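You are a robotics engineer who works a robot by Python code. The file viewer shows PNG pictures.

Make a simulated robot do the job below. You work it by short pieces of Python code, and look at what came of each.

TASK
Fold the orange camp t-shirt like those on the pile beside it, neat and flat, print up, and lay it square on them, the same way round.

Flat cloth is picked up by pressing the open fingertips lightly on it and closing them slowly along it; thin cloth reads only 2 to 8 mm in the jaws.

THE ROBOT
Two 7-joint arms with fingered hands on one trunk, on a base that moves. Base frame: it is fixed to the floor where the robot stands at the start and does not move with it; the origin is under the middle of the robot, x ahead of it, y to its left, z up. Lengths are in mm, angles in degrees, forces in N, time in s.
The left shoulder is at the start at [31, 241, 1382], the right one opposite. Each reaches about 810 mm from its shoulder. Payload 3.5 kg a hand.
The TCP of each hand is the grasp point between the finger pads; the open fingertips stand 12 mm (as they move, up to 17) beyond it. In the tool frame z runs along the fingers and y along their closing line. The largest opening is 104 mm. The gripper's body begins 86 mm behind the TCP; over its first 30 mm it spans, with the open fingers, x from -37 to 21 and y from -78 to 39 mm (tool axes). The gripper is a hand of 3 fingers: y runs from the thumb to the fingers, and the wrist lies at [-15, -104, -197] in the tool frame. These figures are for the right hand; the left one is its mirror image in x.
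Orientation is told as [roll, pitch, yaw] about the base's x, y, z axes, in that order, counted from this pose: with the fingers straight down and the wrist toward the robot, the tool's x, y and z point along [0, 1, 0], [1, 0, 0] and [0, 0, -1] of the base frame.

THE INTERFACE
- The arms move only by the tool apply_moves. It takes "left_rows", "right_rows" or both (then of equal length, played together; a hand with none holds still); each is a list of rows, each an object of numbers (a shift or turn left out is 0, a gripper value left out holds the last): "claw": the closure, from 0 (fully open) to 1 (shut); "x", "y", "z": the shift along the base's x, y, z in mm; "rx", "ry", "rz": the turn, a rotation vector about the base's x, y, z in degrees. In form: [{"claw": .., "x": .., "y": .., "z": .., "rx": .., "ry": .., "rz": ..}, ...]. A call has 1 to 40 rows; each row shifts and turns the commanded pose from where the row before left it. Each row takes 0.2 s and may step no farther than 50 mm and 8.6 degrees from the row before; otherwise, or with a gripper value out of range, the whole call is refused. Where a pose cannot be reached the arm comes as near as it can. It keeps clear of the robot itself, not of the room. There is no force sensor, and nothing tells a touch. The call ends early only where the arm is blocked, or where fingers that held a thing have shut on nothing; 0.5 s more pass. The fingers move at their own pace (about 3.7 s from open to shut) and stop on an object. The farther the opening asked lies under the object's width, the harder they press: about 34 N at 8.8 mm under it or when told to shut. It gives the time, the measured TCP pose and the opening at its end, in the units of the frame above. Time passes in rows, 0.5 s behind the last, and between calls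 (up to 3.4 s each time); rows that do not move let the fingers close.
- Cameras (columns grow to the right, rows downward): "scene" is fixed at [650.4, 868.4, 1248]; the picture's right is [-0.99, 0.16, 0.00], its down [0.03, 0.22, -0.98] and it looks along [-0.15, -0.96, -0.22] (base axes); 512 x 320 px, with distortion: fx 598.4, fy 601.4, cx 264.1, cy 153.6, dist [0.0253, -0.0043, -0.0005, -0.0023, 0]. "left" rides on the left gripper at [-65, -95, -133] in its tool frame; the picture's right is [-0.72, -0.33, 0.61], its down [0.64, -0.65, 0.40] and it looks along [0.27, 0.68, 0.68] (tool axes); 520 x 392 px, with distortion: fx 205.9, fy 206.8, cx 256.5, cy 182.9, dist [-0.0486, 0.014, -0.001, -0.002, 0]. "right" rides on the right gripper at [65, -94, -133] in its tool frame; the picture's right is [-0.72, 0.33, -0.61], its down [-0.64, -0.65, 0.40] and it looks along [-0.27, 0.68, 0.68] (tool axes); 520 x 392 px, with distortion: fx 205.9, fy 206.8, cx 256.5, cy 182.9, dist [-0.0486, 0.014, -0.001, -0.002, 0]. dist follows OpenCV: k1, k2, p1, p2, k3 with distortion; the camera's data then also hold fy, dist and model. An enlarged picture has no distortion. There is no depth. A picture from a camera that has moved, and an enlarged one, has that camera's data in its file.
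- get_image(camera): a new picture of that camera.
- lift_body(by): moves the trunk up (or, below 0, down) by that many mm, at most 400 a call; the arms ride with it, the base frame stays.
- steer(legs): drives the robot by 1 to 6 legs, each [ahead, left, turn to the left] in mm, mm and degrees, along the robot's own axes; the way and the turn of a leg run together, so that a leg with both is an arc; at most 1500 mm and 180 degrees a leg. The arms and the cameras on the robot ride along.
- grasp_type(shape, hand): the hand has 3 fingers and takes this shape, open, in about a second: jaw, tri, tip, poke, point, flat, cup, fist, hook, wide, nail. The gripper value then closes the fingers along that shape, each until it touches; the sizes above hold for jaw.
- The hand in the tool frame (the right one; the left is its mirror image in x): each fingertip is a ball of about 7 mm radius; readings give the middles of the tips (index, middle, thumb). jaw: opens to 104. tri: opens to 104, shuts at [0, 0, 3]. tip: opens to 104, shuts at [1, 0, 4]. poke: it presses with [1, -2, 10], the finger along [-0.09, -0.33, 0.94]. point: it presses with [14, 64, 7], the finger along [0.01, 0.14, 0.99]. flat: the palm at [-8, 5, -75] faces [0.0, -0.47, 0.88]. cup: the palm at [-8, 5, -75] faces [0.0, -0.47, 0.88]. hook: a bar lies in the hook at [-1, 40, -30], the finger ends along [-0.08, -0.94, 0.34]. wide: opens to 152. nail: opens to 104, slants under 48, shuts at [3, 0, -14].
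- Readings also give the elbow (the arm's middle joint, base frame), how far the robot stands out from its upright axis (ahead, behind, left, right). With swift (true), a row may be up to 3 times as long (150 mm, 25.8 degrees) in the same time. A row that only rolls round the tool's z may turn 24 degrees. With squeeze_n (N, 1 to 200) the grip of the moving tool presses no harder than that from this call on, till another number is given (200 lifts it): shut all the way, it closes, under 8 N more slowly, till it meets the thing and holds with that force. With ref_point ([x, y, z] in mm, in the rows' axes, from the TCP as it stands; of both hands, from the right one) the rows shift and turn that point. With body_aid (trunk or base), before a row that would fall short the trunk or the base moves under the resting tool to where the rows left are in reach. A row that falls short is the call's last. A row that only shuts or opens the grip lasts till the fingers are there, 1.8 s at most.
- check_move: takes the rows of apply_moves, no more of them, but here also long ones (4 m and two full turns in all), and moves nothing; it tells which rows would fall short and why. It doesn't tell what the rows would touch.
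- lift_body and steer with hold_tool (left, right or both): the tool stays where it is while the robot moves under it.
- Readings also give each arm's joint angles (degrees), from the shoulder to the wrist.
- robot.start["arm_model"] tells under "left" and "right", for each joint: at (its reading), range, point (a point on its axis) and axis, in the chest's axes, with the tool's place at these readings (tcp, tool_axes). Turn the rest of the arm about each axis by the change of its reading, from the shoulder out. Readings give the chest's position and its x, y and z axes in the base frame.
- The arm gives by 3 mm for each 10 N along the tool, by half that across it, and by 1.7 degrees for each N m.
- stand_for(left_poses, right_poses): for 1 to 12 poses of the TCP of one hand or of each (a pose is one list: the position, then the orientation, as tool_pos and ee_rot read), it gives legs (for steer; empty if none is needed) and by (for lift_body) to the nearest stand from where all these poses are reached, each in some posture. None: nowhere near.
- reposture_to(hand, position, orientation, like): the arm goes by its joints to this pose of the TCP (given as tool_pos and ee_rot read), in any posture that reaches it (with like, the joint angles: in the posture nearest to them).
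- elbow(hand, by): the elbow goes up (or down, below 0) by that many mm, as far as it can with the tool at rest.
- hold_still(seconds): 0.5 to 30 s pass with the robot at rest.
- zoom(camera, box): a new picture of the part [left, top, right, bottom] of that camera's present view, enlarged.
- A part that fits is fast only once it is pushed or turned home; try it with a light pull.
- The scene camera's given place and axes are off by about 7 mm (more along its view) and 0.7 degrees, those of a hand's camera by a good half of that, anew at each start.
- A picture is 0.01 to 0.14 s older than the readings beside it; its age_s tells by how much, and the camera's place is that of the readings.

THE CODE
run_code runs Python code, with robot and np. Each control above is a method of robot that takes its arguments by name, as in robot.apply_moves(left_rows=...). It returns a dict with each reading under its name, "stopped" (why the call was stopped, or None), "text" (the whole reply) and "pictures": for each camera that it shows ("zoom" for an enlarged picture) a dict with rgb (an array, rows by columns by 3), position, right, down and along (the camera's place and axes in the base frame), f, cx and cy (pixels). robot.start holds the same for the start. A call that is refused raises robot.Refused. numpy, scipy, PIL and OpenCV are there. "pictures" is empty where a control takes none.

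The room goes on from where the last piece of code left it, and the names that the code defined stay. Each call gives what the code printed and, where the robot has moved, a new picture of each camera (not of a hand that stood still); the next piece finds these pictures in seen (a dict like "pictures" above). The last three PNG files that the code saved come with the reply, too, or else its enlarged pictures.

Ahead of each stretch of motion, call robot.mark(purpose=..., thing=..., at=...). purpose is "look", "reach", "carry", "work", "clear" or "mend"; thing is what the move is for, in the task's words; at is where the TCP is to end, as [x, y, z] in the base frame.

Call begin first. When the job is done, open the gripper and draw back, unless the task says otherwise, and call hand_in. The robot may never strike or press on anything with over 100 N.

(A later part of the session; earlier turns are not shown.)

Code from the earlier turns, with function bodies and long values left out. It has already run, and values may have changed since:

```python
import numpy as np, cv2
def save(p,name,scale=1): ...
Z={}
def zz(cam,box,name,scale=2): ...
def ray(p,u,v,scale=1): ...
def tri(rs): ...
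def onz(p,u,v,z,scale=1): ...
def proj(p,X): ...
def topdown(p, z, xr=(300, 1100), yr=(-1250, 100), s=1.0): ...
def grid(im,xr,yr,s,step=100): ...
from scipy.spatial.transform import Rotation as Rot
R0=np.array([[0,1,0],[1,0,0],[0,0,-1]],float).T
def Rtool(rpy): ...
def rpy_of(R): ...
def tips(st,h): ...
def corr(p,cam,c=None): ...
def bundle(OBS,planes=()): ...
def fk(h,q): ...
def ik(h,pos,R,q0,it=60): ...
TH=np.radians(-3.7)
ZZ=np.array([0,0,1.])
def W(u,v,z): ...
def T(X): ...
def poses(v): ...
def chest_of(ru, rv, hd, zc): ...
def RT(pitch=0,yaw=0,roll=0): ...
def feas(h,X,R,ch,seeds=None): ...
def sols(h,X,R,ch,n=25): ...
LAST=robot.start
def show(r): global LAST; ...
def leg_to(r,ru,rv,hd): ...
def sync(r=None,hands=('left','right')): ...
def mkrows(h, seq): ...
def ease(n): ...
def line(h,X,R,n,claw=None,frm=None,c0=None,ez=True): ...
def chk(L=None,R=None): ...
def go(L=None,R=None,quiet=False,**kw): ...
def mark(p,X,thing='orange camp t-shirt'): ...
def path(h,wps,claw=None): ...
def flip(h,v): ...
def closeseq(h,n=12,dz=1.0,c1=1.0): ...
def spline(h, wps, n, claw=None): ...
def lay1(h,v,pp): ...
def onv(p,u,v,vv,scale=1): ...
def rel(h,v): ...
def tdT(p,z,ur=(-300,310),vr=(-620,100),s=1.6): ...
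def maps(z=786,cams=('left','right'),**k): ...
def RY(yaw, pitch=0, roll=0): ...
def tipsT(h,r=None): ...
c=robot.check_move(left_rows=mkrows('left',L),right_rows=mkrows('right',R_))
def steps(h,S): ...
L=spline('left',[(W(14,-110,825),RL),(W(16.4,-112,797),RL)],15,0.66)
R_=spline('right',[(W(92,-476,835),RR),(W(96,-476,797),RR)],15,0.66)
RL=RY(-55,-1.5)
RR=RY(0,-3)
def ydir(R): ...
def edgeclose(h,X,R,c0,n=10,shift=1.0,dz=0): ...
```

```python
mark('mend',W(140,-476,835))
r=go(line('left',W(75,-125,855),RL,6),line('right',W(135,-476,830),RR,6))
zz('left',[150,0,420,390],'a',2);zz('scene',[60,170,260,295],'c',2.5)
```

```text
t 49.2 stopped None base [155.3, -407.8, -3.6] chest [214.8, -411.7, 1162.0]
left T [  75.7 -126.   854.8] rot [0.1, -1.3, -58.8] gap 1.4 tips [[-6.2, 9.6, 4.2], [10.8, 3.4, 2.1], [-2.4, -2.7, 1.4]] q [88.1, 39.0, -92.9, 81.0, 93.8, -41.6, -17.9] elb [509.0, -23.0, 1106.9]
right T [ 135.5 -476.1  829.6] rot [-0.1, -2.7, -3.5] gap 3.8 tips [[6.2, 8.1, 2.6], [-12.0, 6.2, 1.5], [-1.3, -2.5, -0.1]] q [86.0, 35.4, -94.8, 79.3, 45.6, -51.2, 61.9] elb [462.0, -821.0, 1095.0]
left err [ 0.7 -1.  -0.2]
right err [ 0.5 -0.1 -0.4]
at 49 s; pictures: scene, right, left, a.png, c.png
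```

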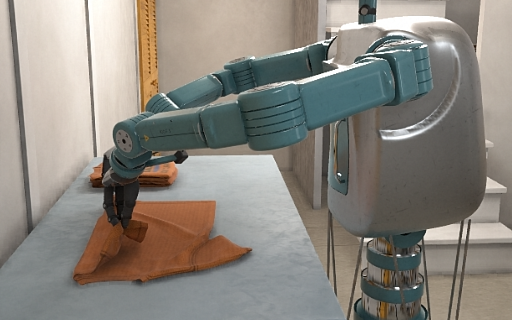

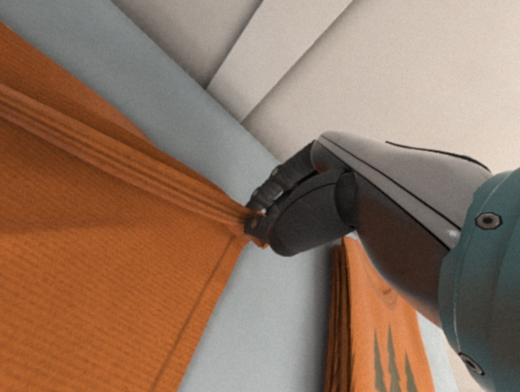

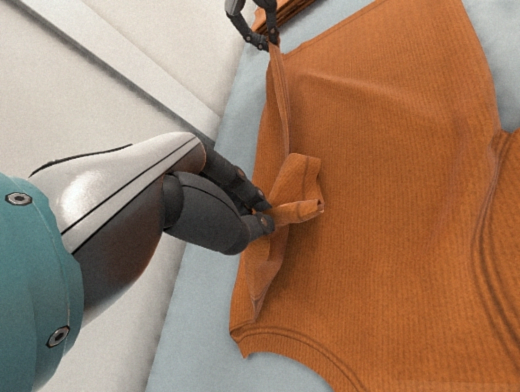

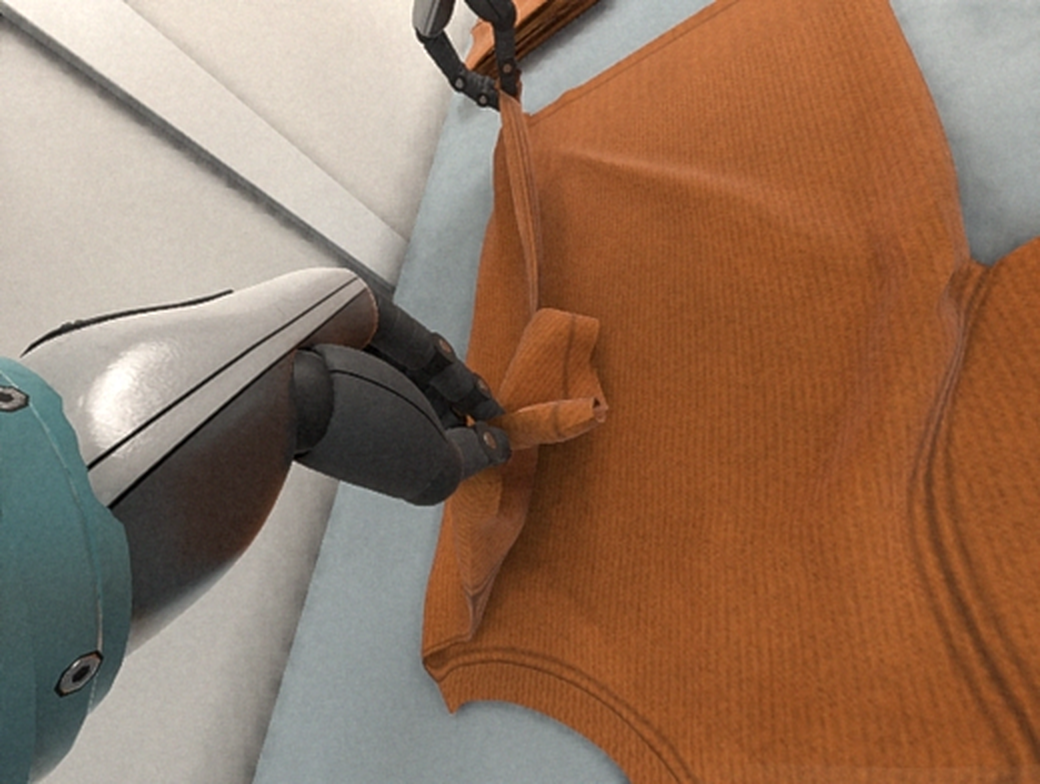

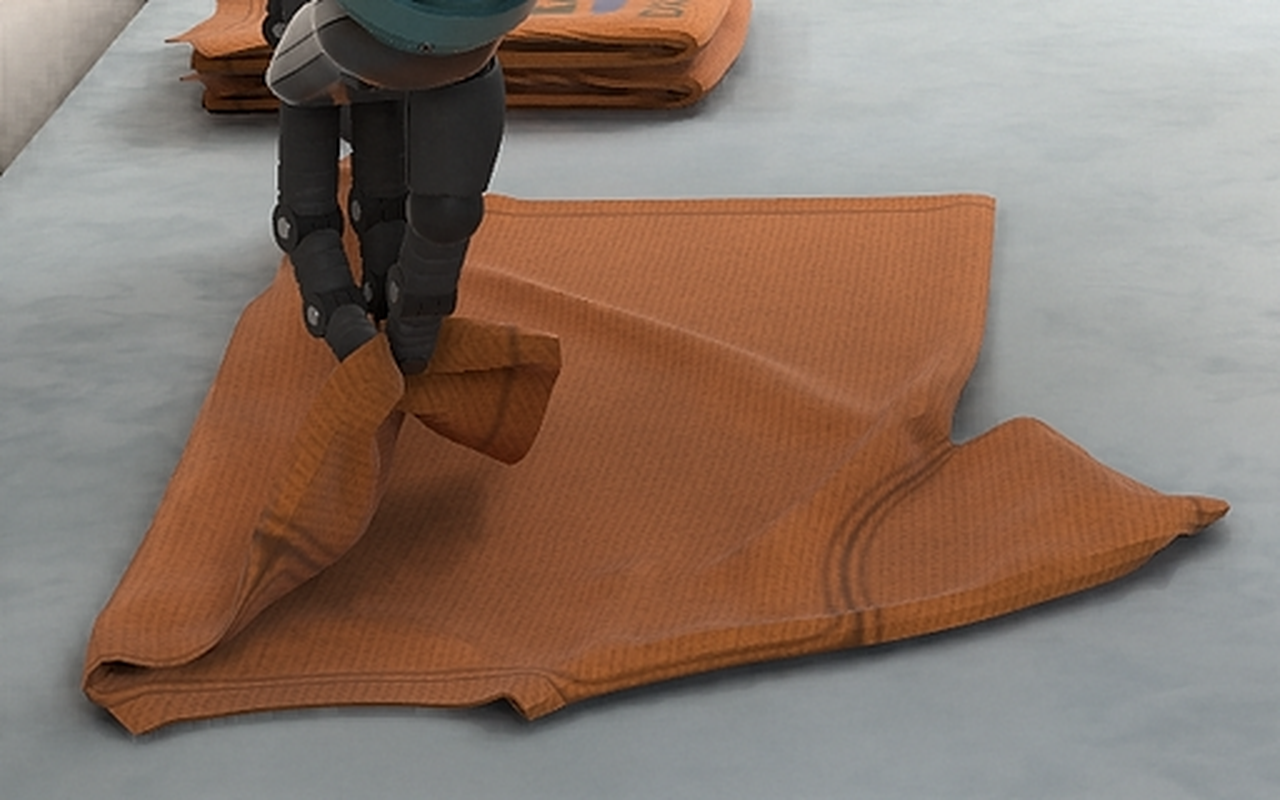

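```python
L=spline('left',[(W(135,-124,912),RL),(W(195,-123,936),RY(-55,-10))],8)
R_=spline('right',[(W(162,-476,860),RR),(W(188,-476,874),RY(0,-10))],8)
c=robot.check_move(left_rows=mkrows('left',L),right_rows=mkrows('right',R_));print(c['text'])
if 'every row is in reach' in c['text']:
    mark('mend',W(188,-476,874))
    r=go(L,R_)
    zz('left',[150,0,420,390],'a',2);zz('scene',[40,150,260,295],'c',2.5)
```

```text
every row is in reach
left fingertips at the last pose, as now bent (base frame): [[880.0, -320.0, 933.0], [891.0, -306.0, 934.0], [876.0, -307.0, 934.0]]
right fingertips at the last pose, as now bent (base frame): [[858.0, -654.0, 872.0], [855.0, -672.0, 873.0], [847.0, -660.0, 873.0]]
t 51.8 stopped None base [155.3, -407.8, -3.6] chest [215.1, -411.7, 1161.3]
left T [ 195.8 -123.8  934.5] rot [0.0, -9.8, -58.5] gap 1.4 tips [[-6.2, 9.6, 4.2], [10.8, 3.4, 2.1], [-2.4, -2.7, 1.4]] q [91.3, 18.4, -77.3, 33.4, 112.4, -55.5, -52.0] elb [548.0, -124.0, 1122.0]
right T [ 188.6 -475.8  873.3] rot [0.2, -10.0, -3.5] gap 3.8 tips [[6.2, 8.1, 2.6], [-12.0, 6.2, 1.5], [-1.3, -2.5, -0.1]] q [88.2, 31.8, -91.9, 71.2, 43.9, -47.3, 58.8] elb [475.0, -805.0, 1104.0]
left err [ 0.8 -0.8 -1.5]
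right err [ 0.6  0.2 -0.7]
at 52 s; pictures: scene, right, left, a.png, c.png
```

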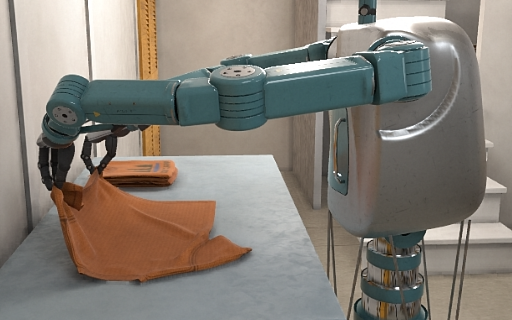

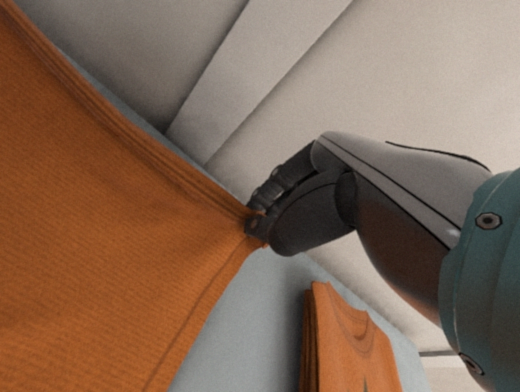

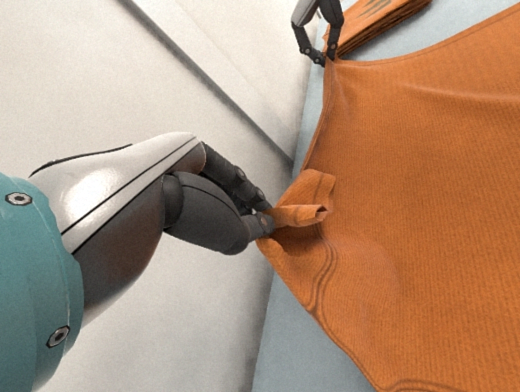

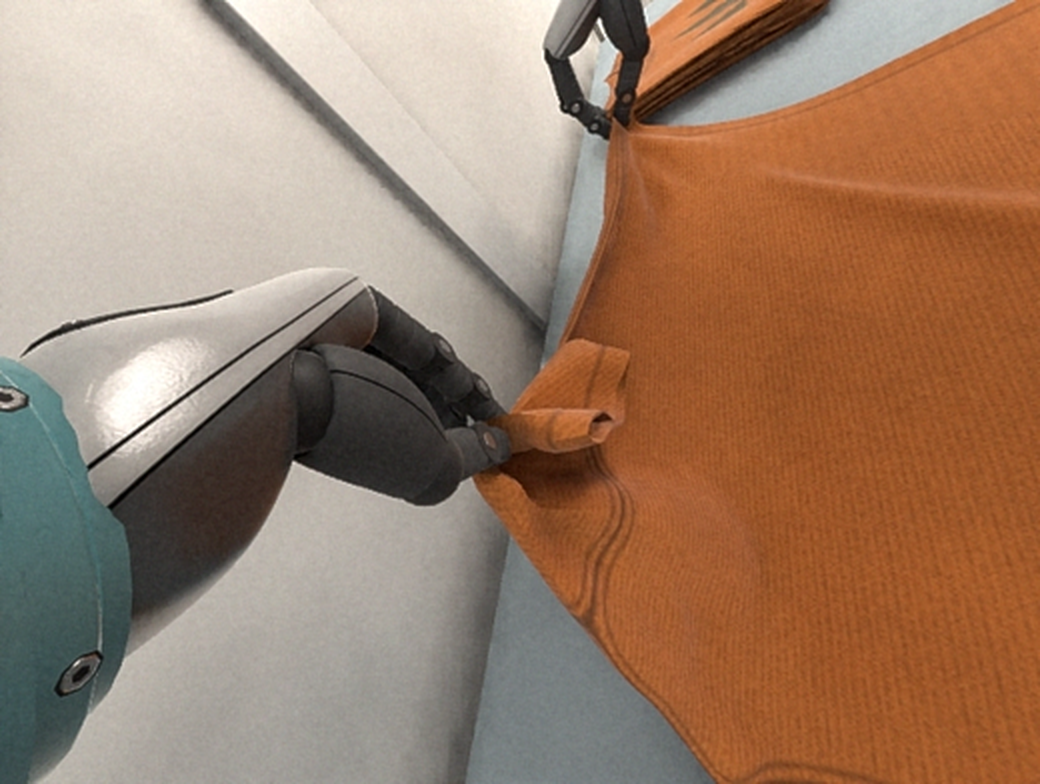

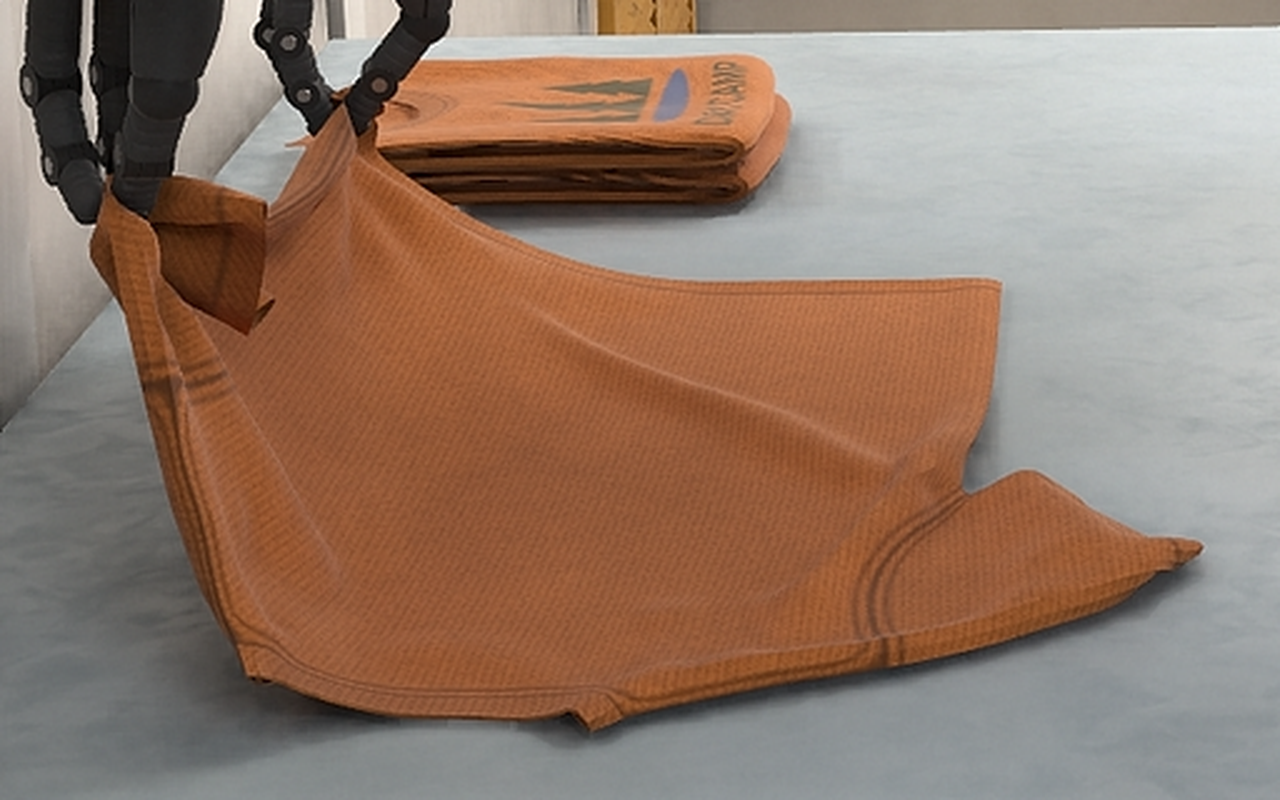

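```python
C=corr(Z['c'],'scene')
print('collar near tip',T(onz(C,592,731,783,2.5)),'far tip',onv(C,262,682,-3,2.5))
Lp=corr(seen['left'],'left')
print('hem near',T(onz(C,1000,281,784.5,2.5)),'pit',T(onz(C,966,493,782,2.5)),'slv tip',T(onz(C,1203,548,786,2.5)))
```

```text
collar near tip [ 29.7  -2.9 783. ] far tip [134.   -3.  803.5]
hem near [-105.6 -486.4  784.5] pit [ -91.  -214.5  782. ] slv tip [-179.3 -140.5  786. ]
at 52 s; pictures: none, as the robot has not moved
```

```python
L=spline('left',[(W(160,-124,895),RL),(W(105,-124,838),RL),(W(68,-124,799),RL)],12)
R_=spline('right',[(W(178,-476,848),RR),(W(152,-476,817),RR),(W(131,-476,799),RR)],12)
mark('mend',W(131,-476,799))
r=go(L,R_)
zz('left',[150,0,420,390],'a',2);zz('scene',[40,170,260,295],'c',2.5)
```

```text
t 54.8 stopped None base [155.3, -407.8, -3.6] chest [214.8, -411.7, 1162.4]
left T [  68.5 -125.2  798.3] rot [-0.2, -1.5, -58.9] gap 1.0 tips [[-6.7, 9.5, 4.0], [10.8, 3.4, 2.1], [-2.4, -2.7, 1.4]] q [81.7, 37.5, -93.5, 77.5, 92.9, -36.1, -21.5] elb [505.0, -29.0, 1079.0]
right T [ 132.1 -475.8  798.4] rot [0.0, -2.8, -3.4] gap 3.5 tips [[6.2, 8.1, 2.6], [-12.0, 6.2, 1.5], [-1.3, -2.5, -0.1]] q [81.9, 34.3, -94.3, 76.9, 41.9, -48.7, 63.2] elb [460.0, -816.0, 1077.0]
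left err [ 0.5 -1.2 -0.7]
right err [ 1.1  0.2 -0.6]
at 55 s; pictures: scene, right, left, a.png, c.png
```

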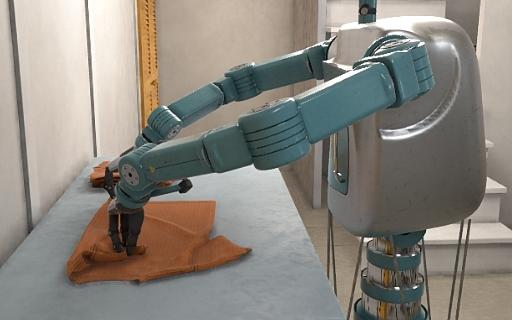

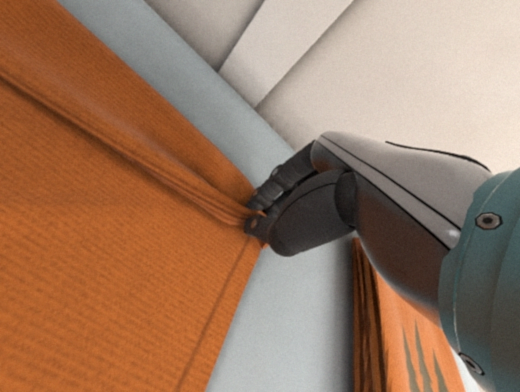

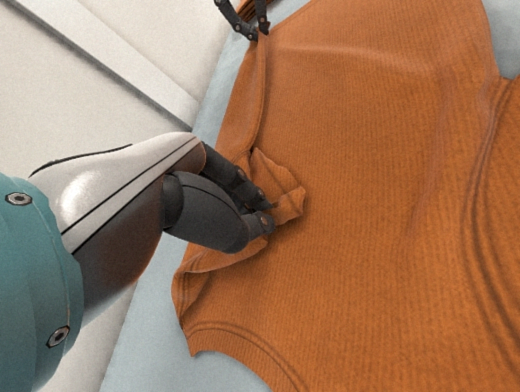

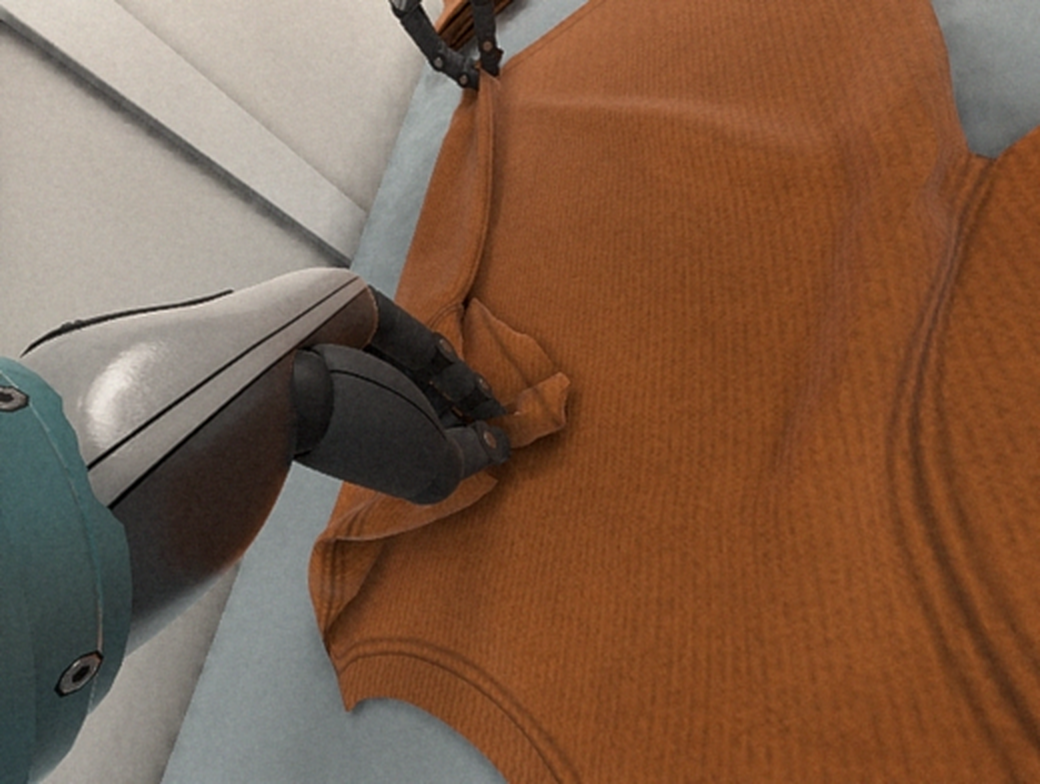

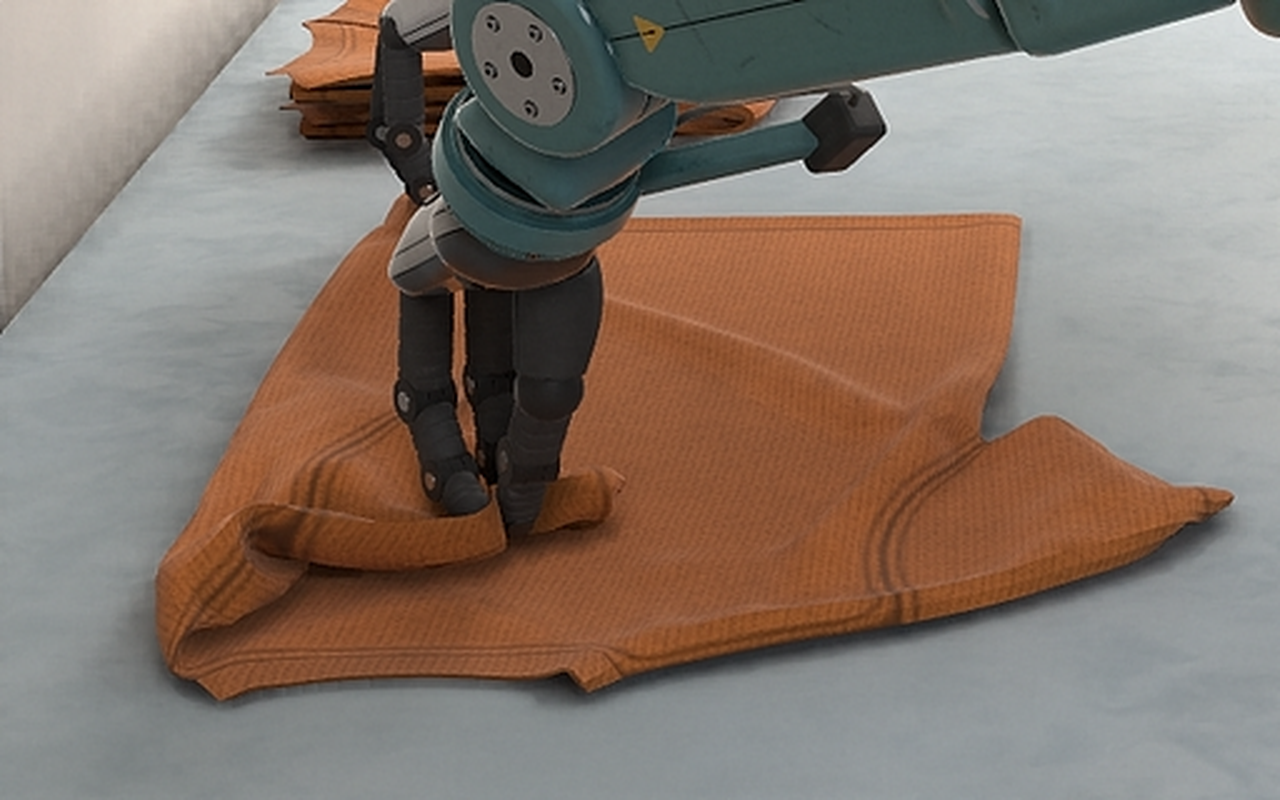

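```python
C=corr(Z['c'],'scene');A=corr(Z['a'],'left')
print('collar near tip',T(onz(C,588,692,783,2.5)),'far tip',T(onz(C,222,700,780,2.5)))
for px in [(157,590),(200,510),(260,390),(330,275),(400,200)]: print(T(onz(C,*px,792,2.5)))
print('arch',[T(x) if i==0 else x for i,x in enumerate(tri([ray(C,255,520,2.5),ray(A,322,541,2)]))])
maps(788)
```

```text
collar near tip [ 30.   -2.3 783. ] far tip [143.1 -11.2 780. ]
[175.6 -70.8 792. ]
[ 177.  -139.8  792. ]
[ 181.  -260.1  792. ]
[ 180.6 -399.2  792. ]
[ 169.5 -505.7  792. ]
arch [array([144.7, -75.2, 814.7]), [1.3, 1.3]]
at 55 s; pictures: m_left.png, m_right.png
```

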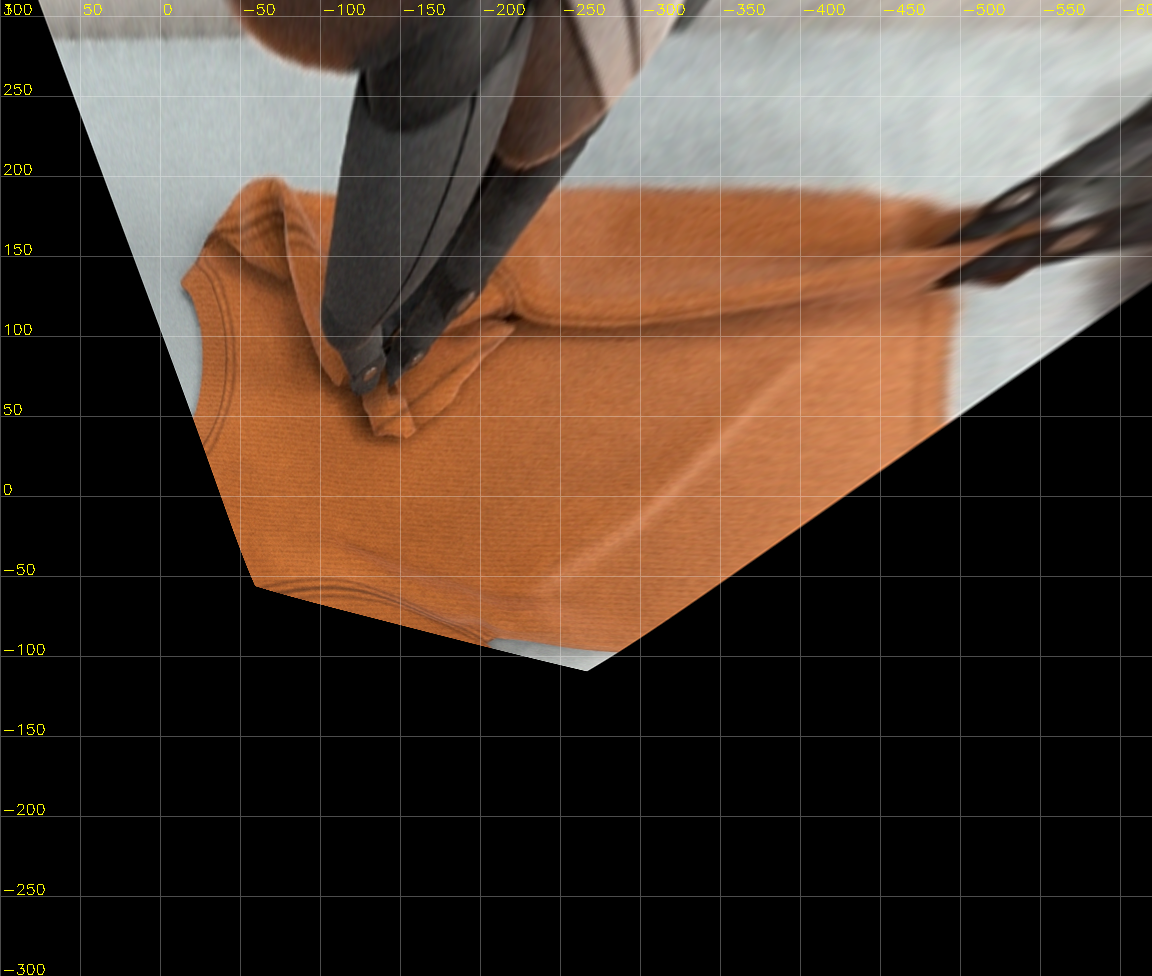

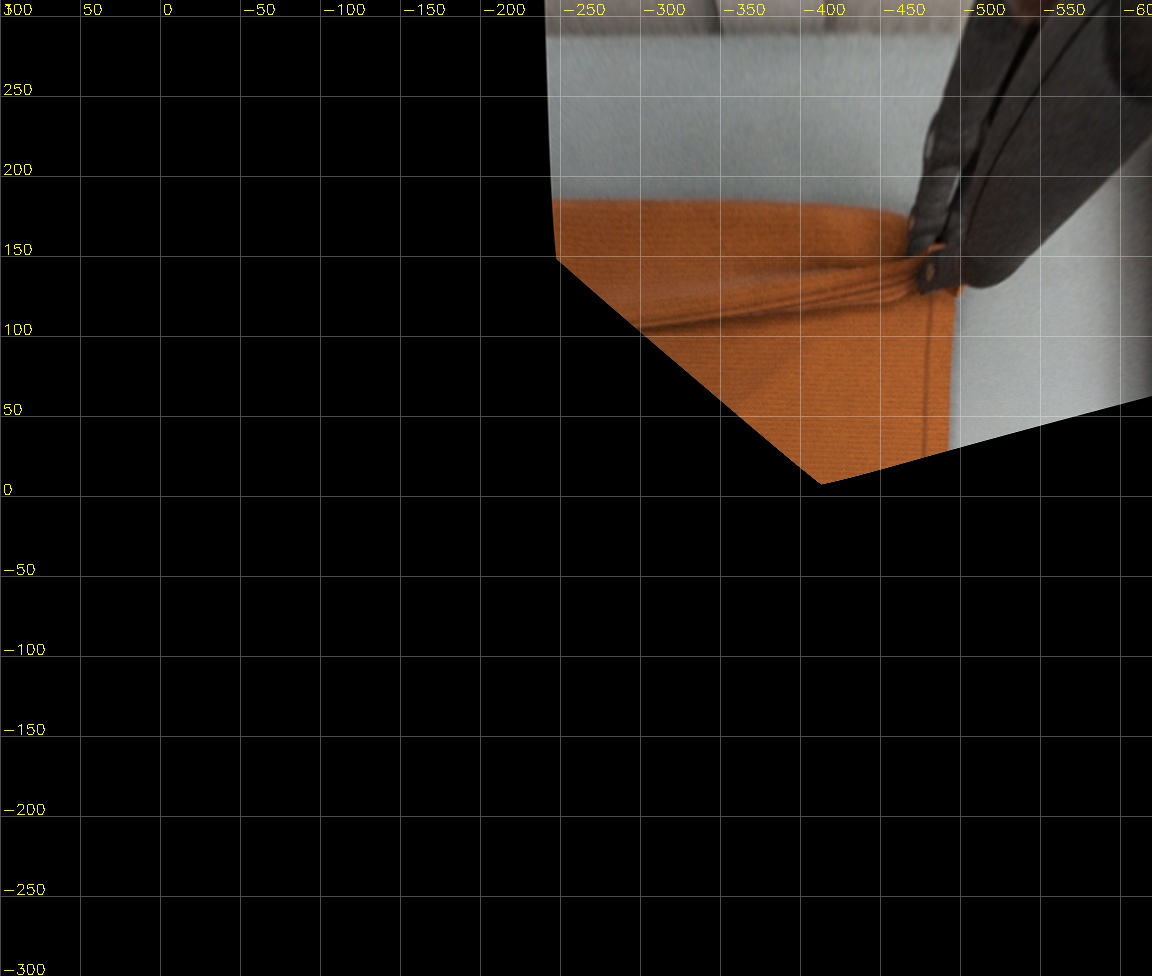

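```python
RL2=RY(-55,-25)
mark('mend',W(54,-110,838))
r=go(line('left',W(54,-110,838),RL2,6))
zz('left',[150,0,420,390],'a',2);zz('scene',[40,170,260,295],'c',2.5)
```

```text
t 56.6 stopped None base [155.3, -407.8, -3.6] chest [214.6, -411.7, 1162.8]
left T [  55.1 -111.2  837.7] rot [0.3, -25.1, -58.7] gap 0.7 tips [[-7.3, 10.2, 4.7], [10.8, 3.4, 2.1], [-1.6, -1.8, 1.2]] q [65.5, 51.5, -76.6, 89.7, 113.2, -20.8, -50.3] elb [442.0, 33.0, 1048.0]
right T [ 132.  -475.8  798.6] rot [0.0, -2.8, -3.4] gap 3.5 tips [[6.2, 8.1, 2.6], [-12.0, 6.2, 1.5], [-1.3, -2.5, -0.1]] q [81.9, 34.3, -94.3, 76.8, 41.9, -48.6, 63.2] elb [460.0, -816.0, 1077.0]
left err [ 1.1 -1.2 -0.3]
at 57 s; pictures: scene, left, a.png, c.png
```

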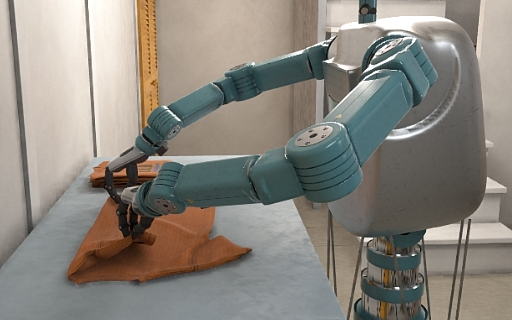

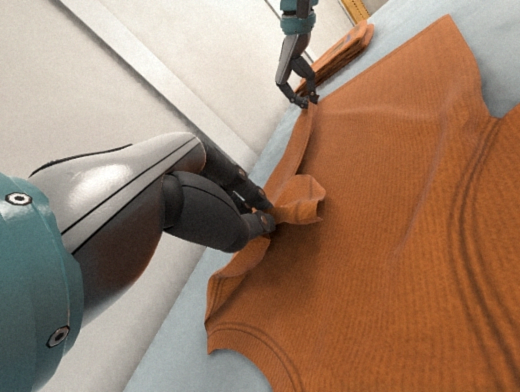

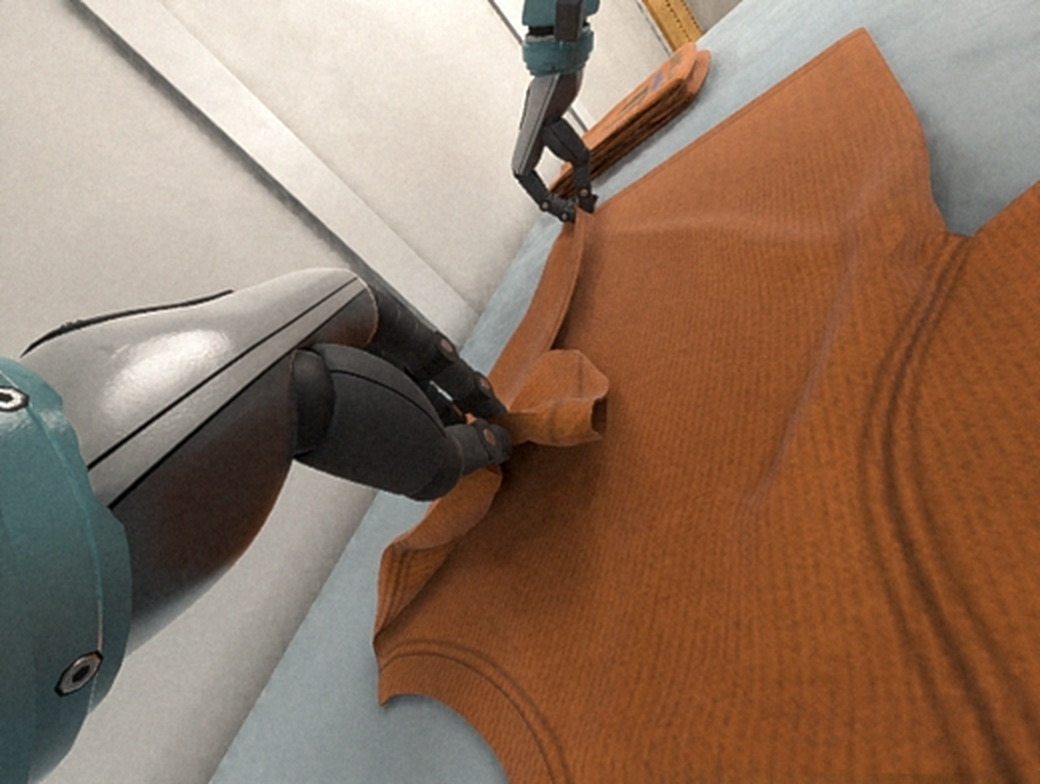

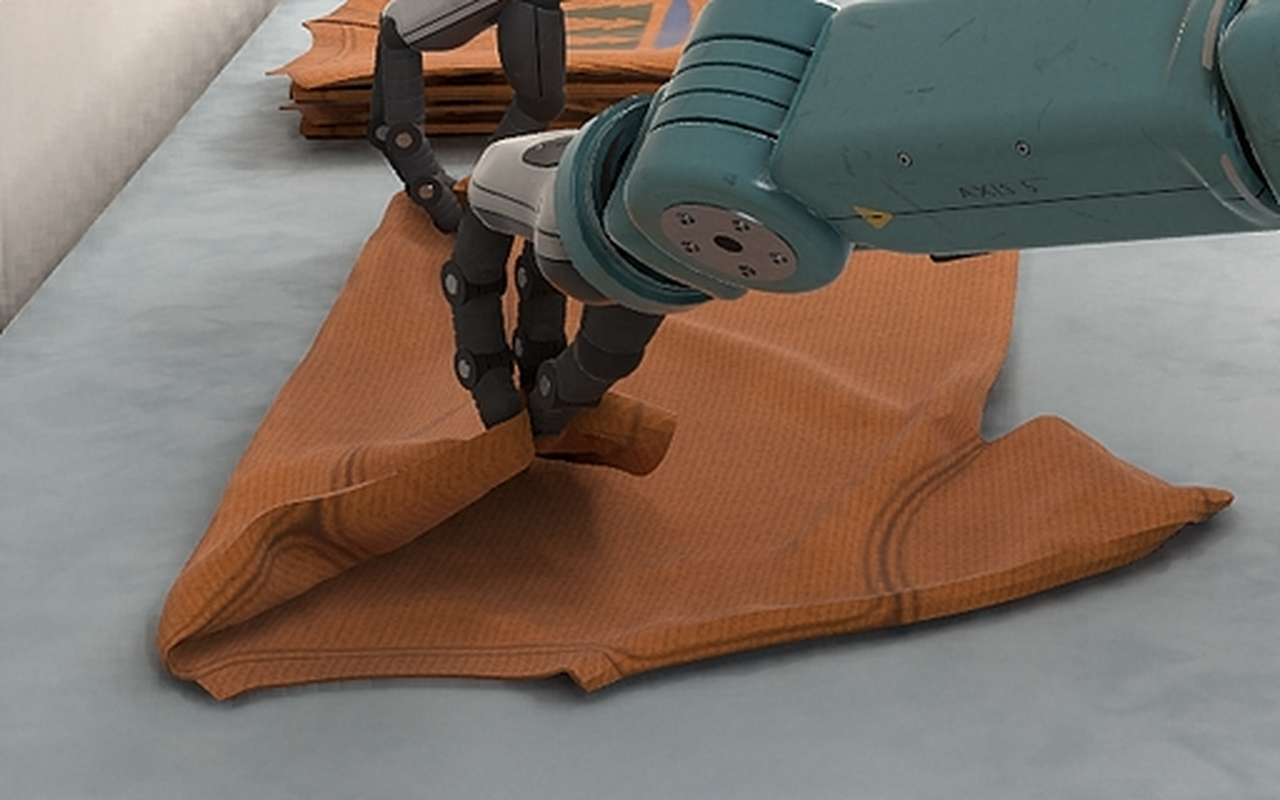

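```python
mark('clear',W(0,-476,900))
a=line('left',W(62,-112,815),RL2,3)
b=line('left',W(56,-104,818),RL2,7,0.55,frm=a[-1][:2],c0=1.0,ez=False)
L=a+b+line('left',W(40,-95,870),RY(-45,-15),4,0.5,frm=b[-1][:2],c0=0.55,ez=False)
L+=line('left',W(-60,-100,925),RY(-10,0),6,0.5,frm=L[-1][:2],c0=0.5)
a=line('right',W(129,-476,799),RR,3)
b=line('right',W(113,-476,802),RR,7,0.6,frm=a[-1][:2],c0=1.0,ez=False)
R_=a+b+line('right',W(100,-476,860),RR,4,0.55,frm=b[-1][:2],c0=0.6,ez=False)
R_+=line('right',W(-40,-476,925),RY(0,0),6,0.5,frm=R_[-1][:2],c0=0.55)
print(steps('left',L),steps('right',R_))
c=robot.check_move(left_rows=mkrows('left',L),right_rows=mkrows('right',R_));print(c['text'])
if 'every row is in reach' in c['text']:
    r=go(L,R_)
    zz('scene',[40,170,260,295],'c',2.5);maps(786)
```

```text
(np.float64(23.27041782347309), np.float64(7.7379300706190515)) (np.float64(31.442377674956443), np.float64(0.6111111111111116))
every row is in reach
left fingertips at the last pose, as now bent (base frame): [[634.0, -278.0, 919.0], [632.0, -259.0, 922.0], [623.0, -270.0, 923.0]]
right fingertips at the last pose, as now bent (base frame): [[630.0, -639.0, 921.0], [627.0, -657.0, 922.0], [619.0, -646.0, 924.0]]
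t 61.1 stopped None base [155.3, -407.8, -3.6] chest [215.1, -411.7, 1161.9]
left T [ -59.  -100.6  924.4] rot [0.2, -0.2, -13.6] gap 51.4 tips [[-5.3, 33.2, 4.0], [11.1, 33.3, 3.7], [0.2, -33.7, 2.9]] q [88.1, 54.4, -85.7, 132.9, 46.6, -78.0, 71.9] elb [461.0, 42.0, 1121.0]
right T [ -39.  -476.6  924.4] rot [0.1, -0.1, -3.8] gap 50.8 tips [[6.7, 33.9, 4.4], [-10.8, 33.4, 4.3], [0.5, -33.0, 2.7]] q [94.1, 57.0, -92.0, 129.4, 47.5, -77.0, 77.9] elb [390.0, -902.0, 1140.0]
left err [ 1.  -0.6 -0.6]
right err [ 1.  -0.6 -0.6]
at 61 s; pictures: scene, right, left, c.png, m_left.png, m_right.png
```

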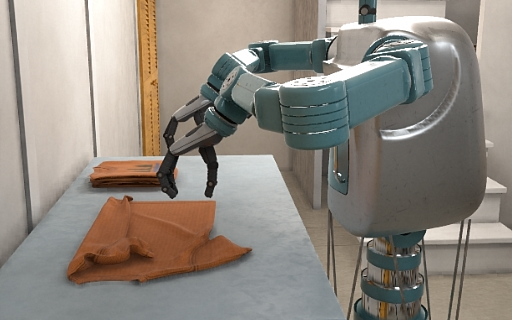

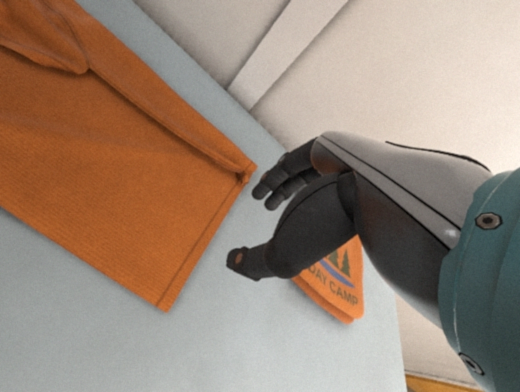

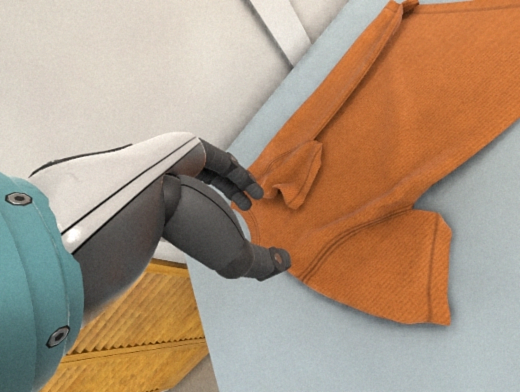

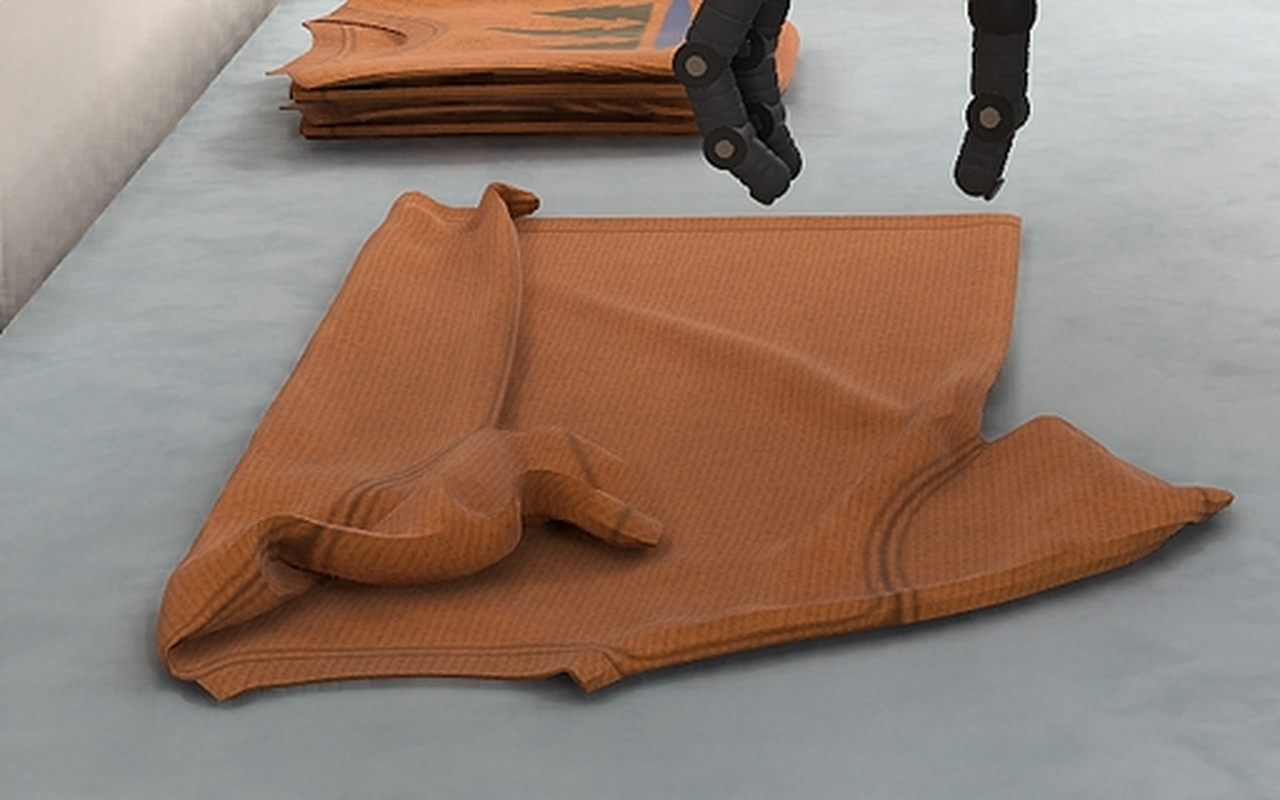

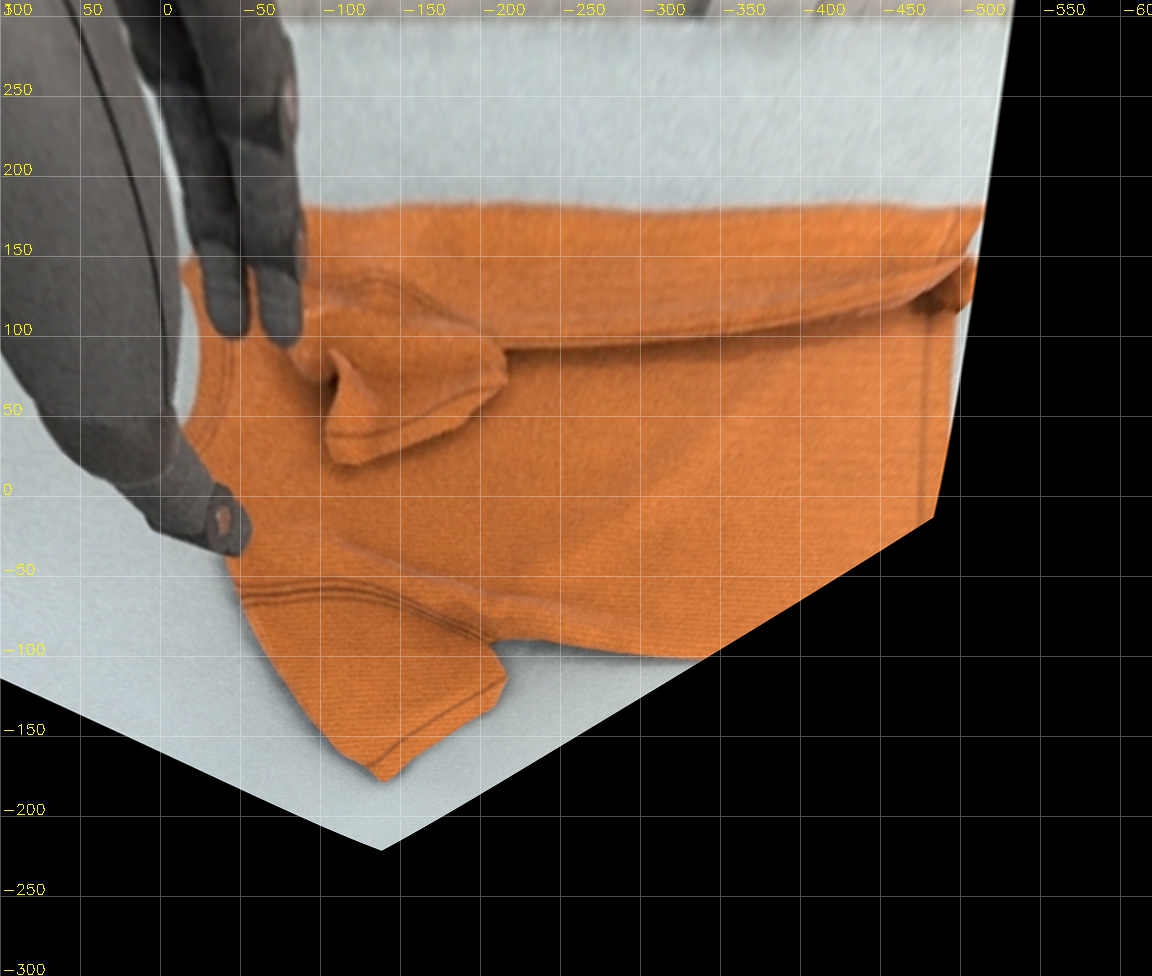

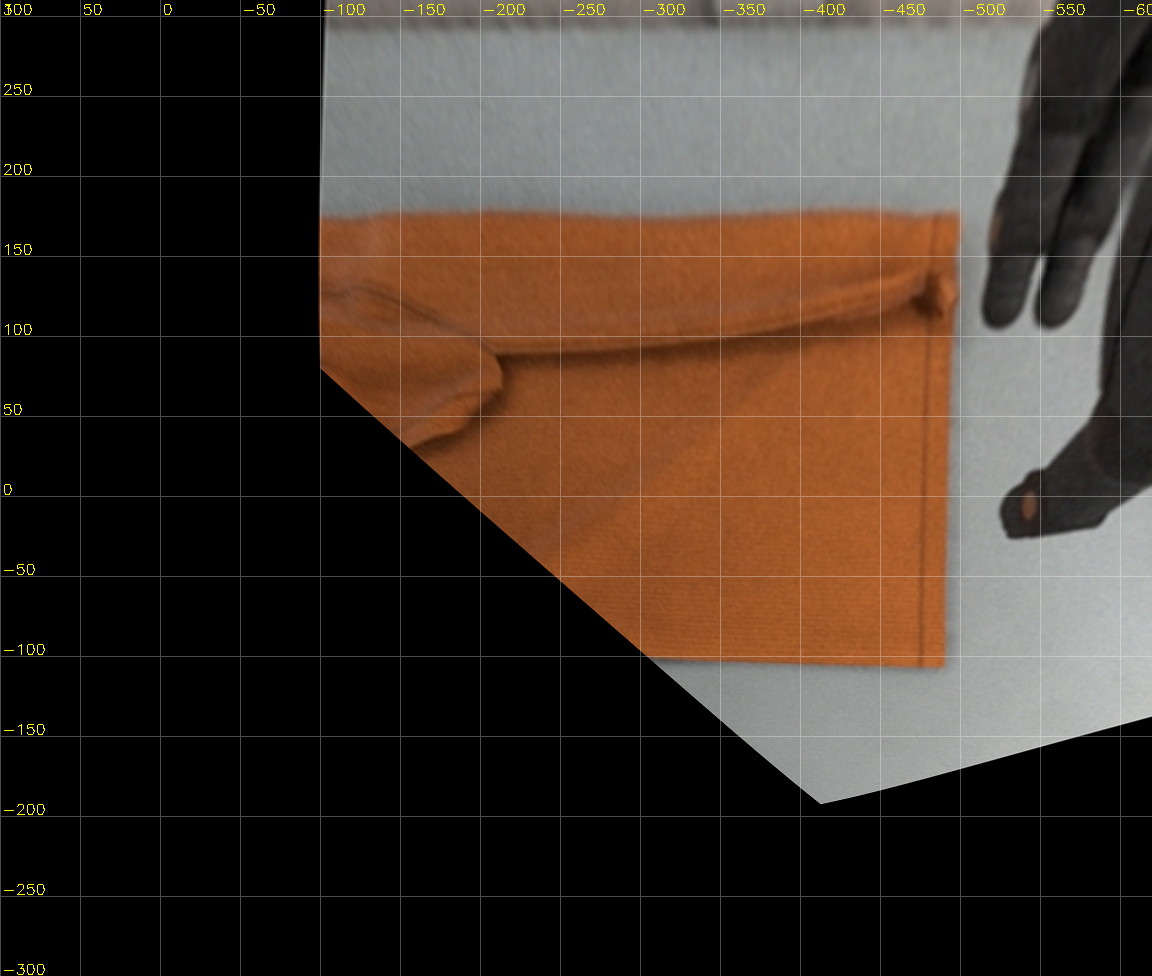

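```python
zz('scene',[62,225,162,290],'c',2.5)
zz('left',[240,120,340,225],'a',2.5)
zz('right',[0,0,110,90],'b',2.5)
```

```text
at 61 s; pictures: c.png, a.png, b.png
```

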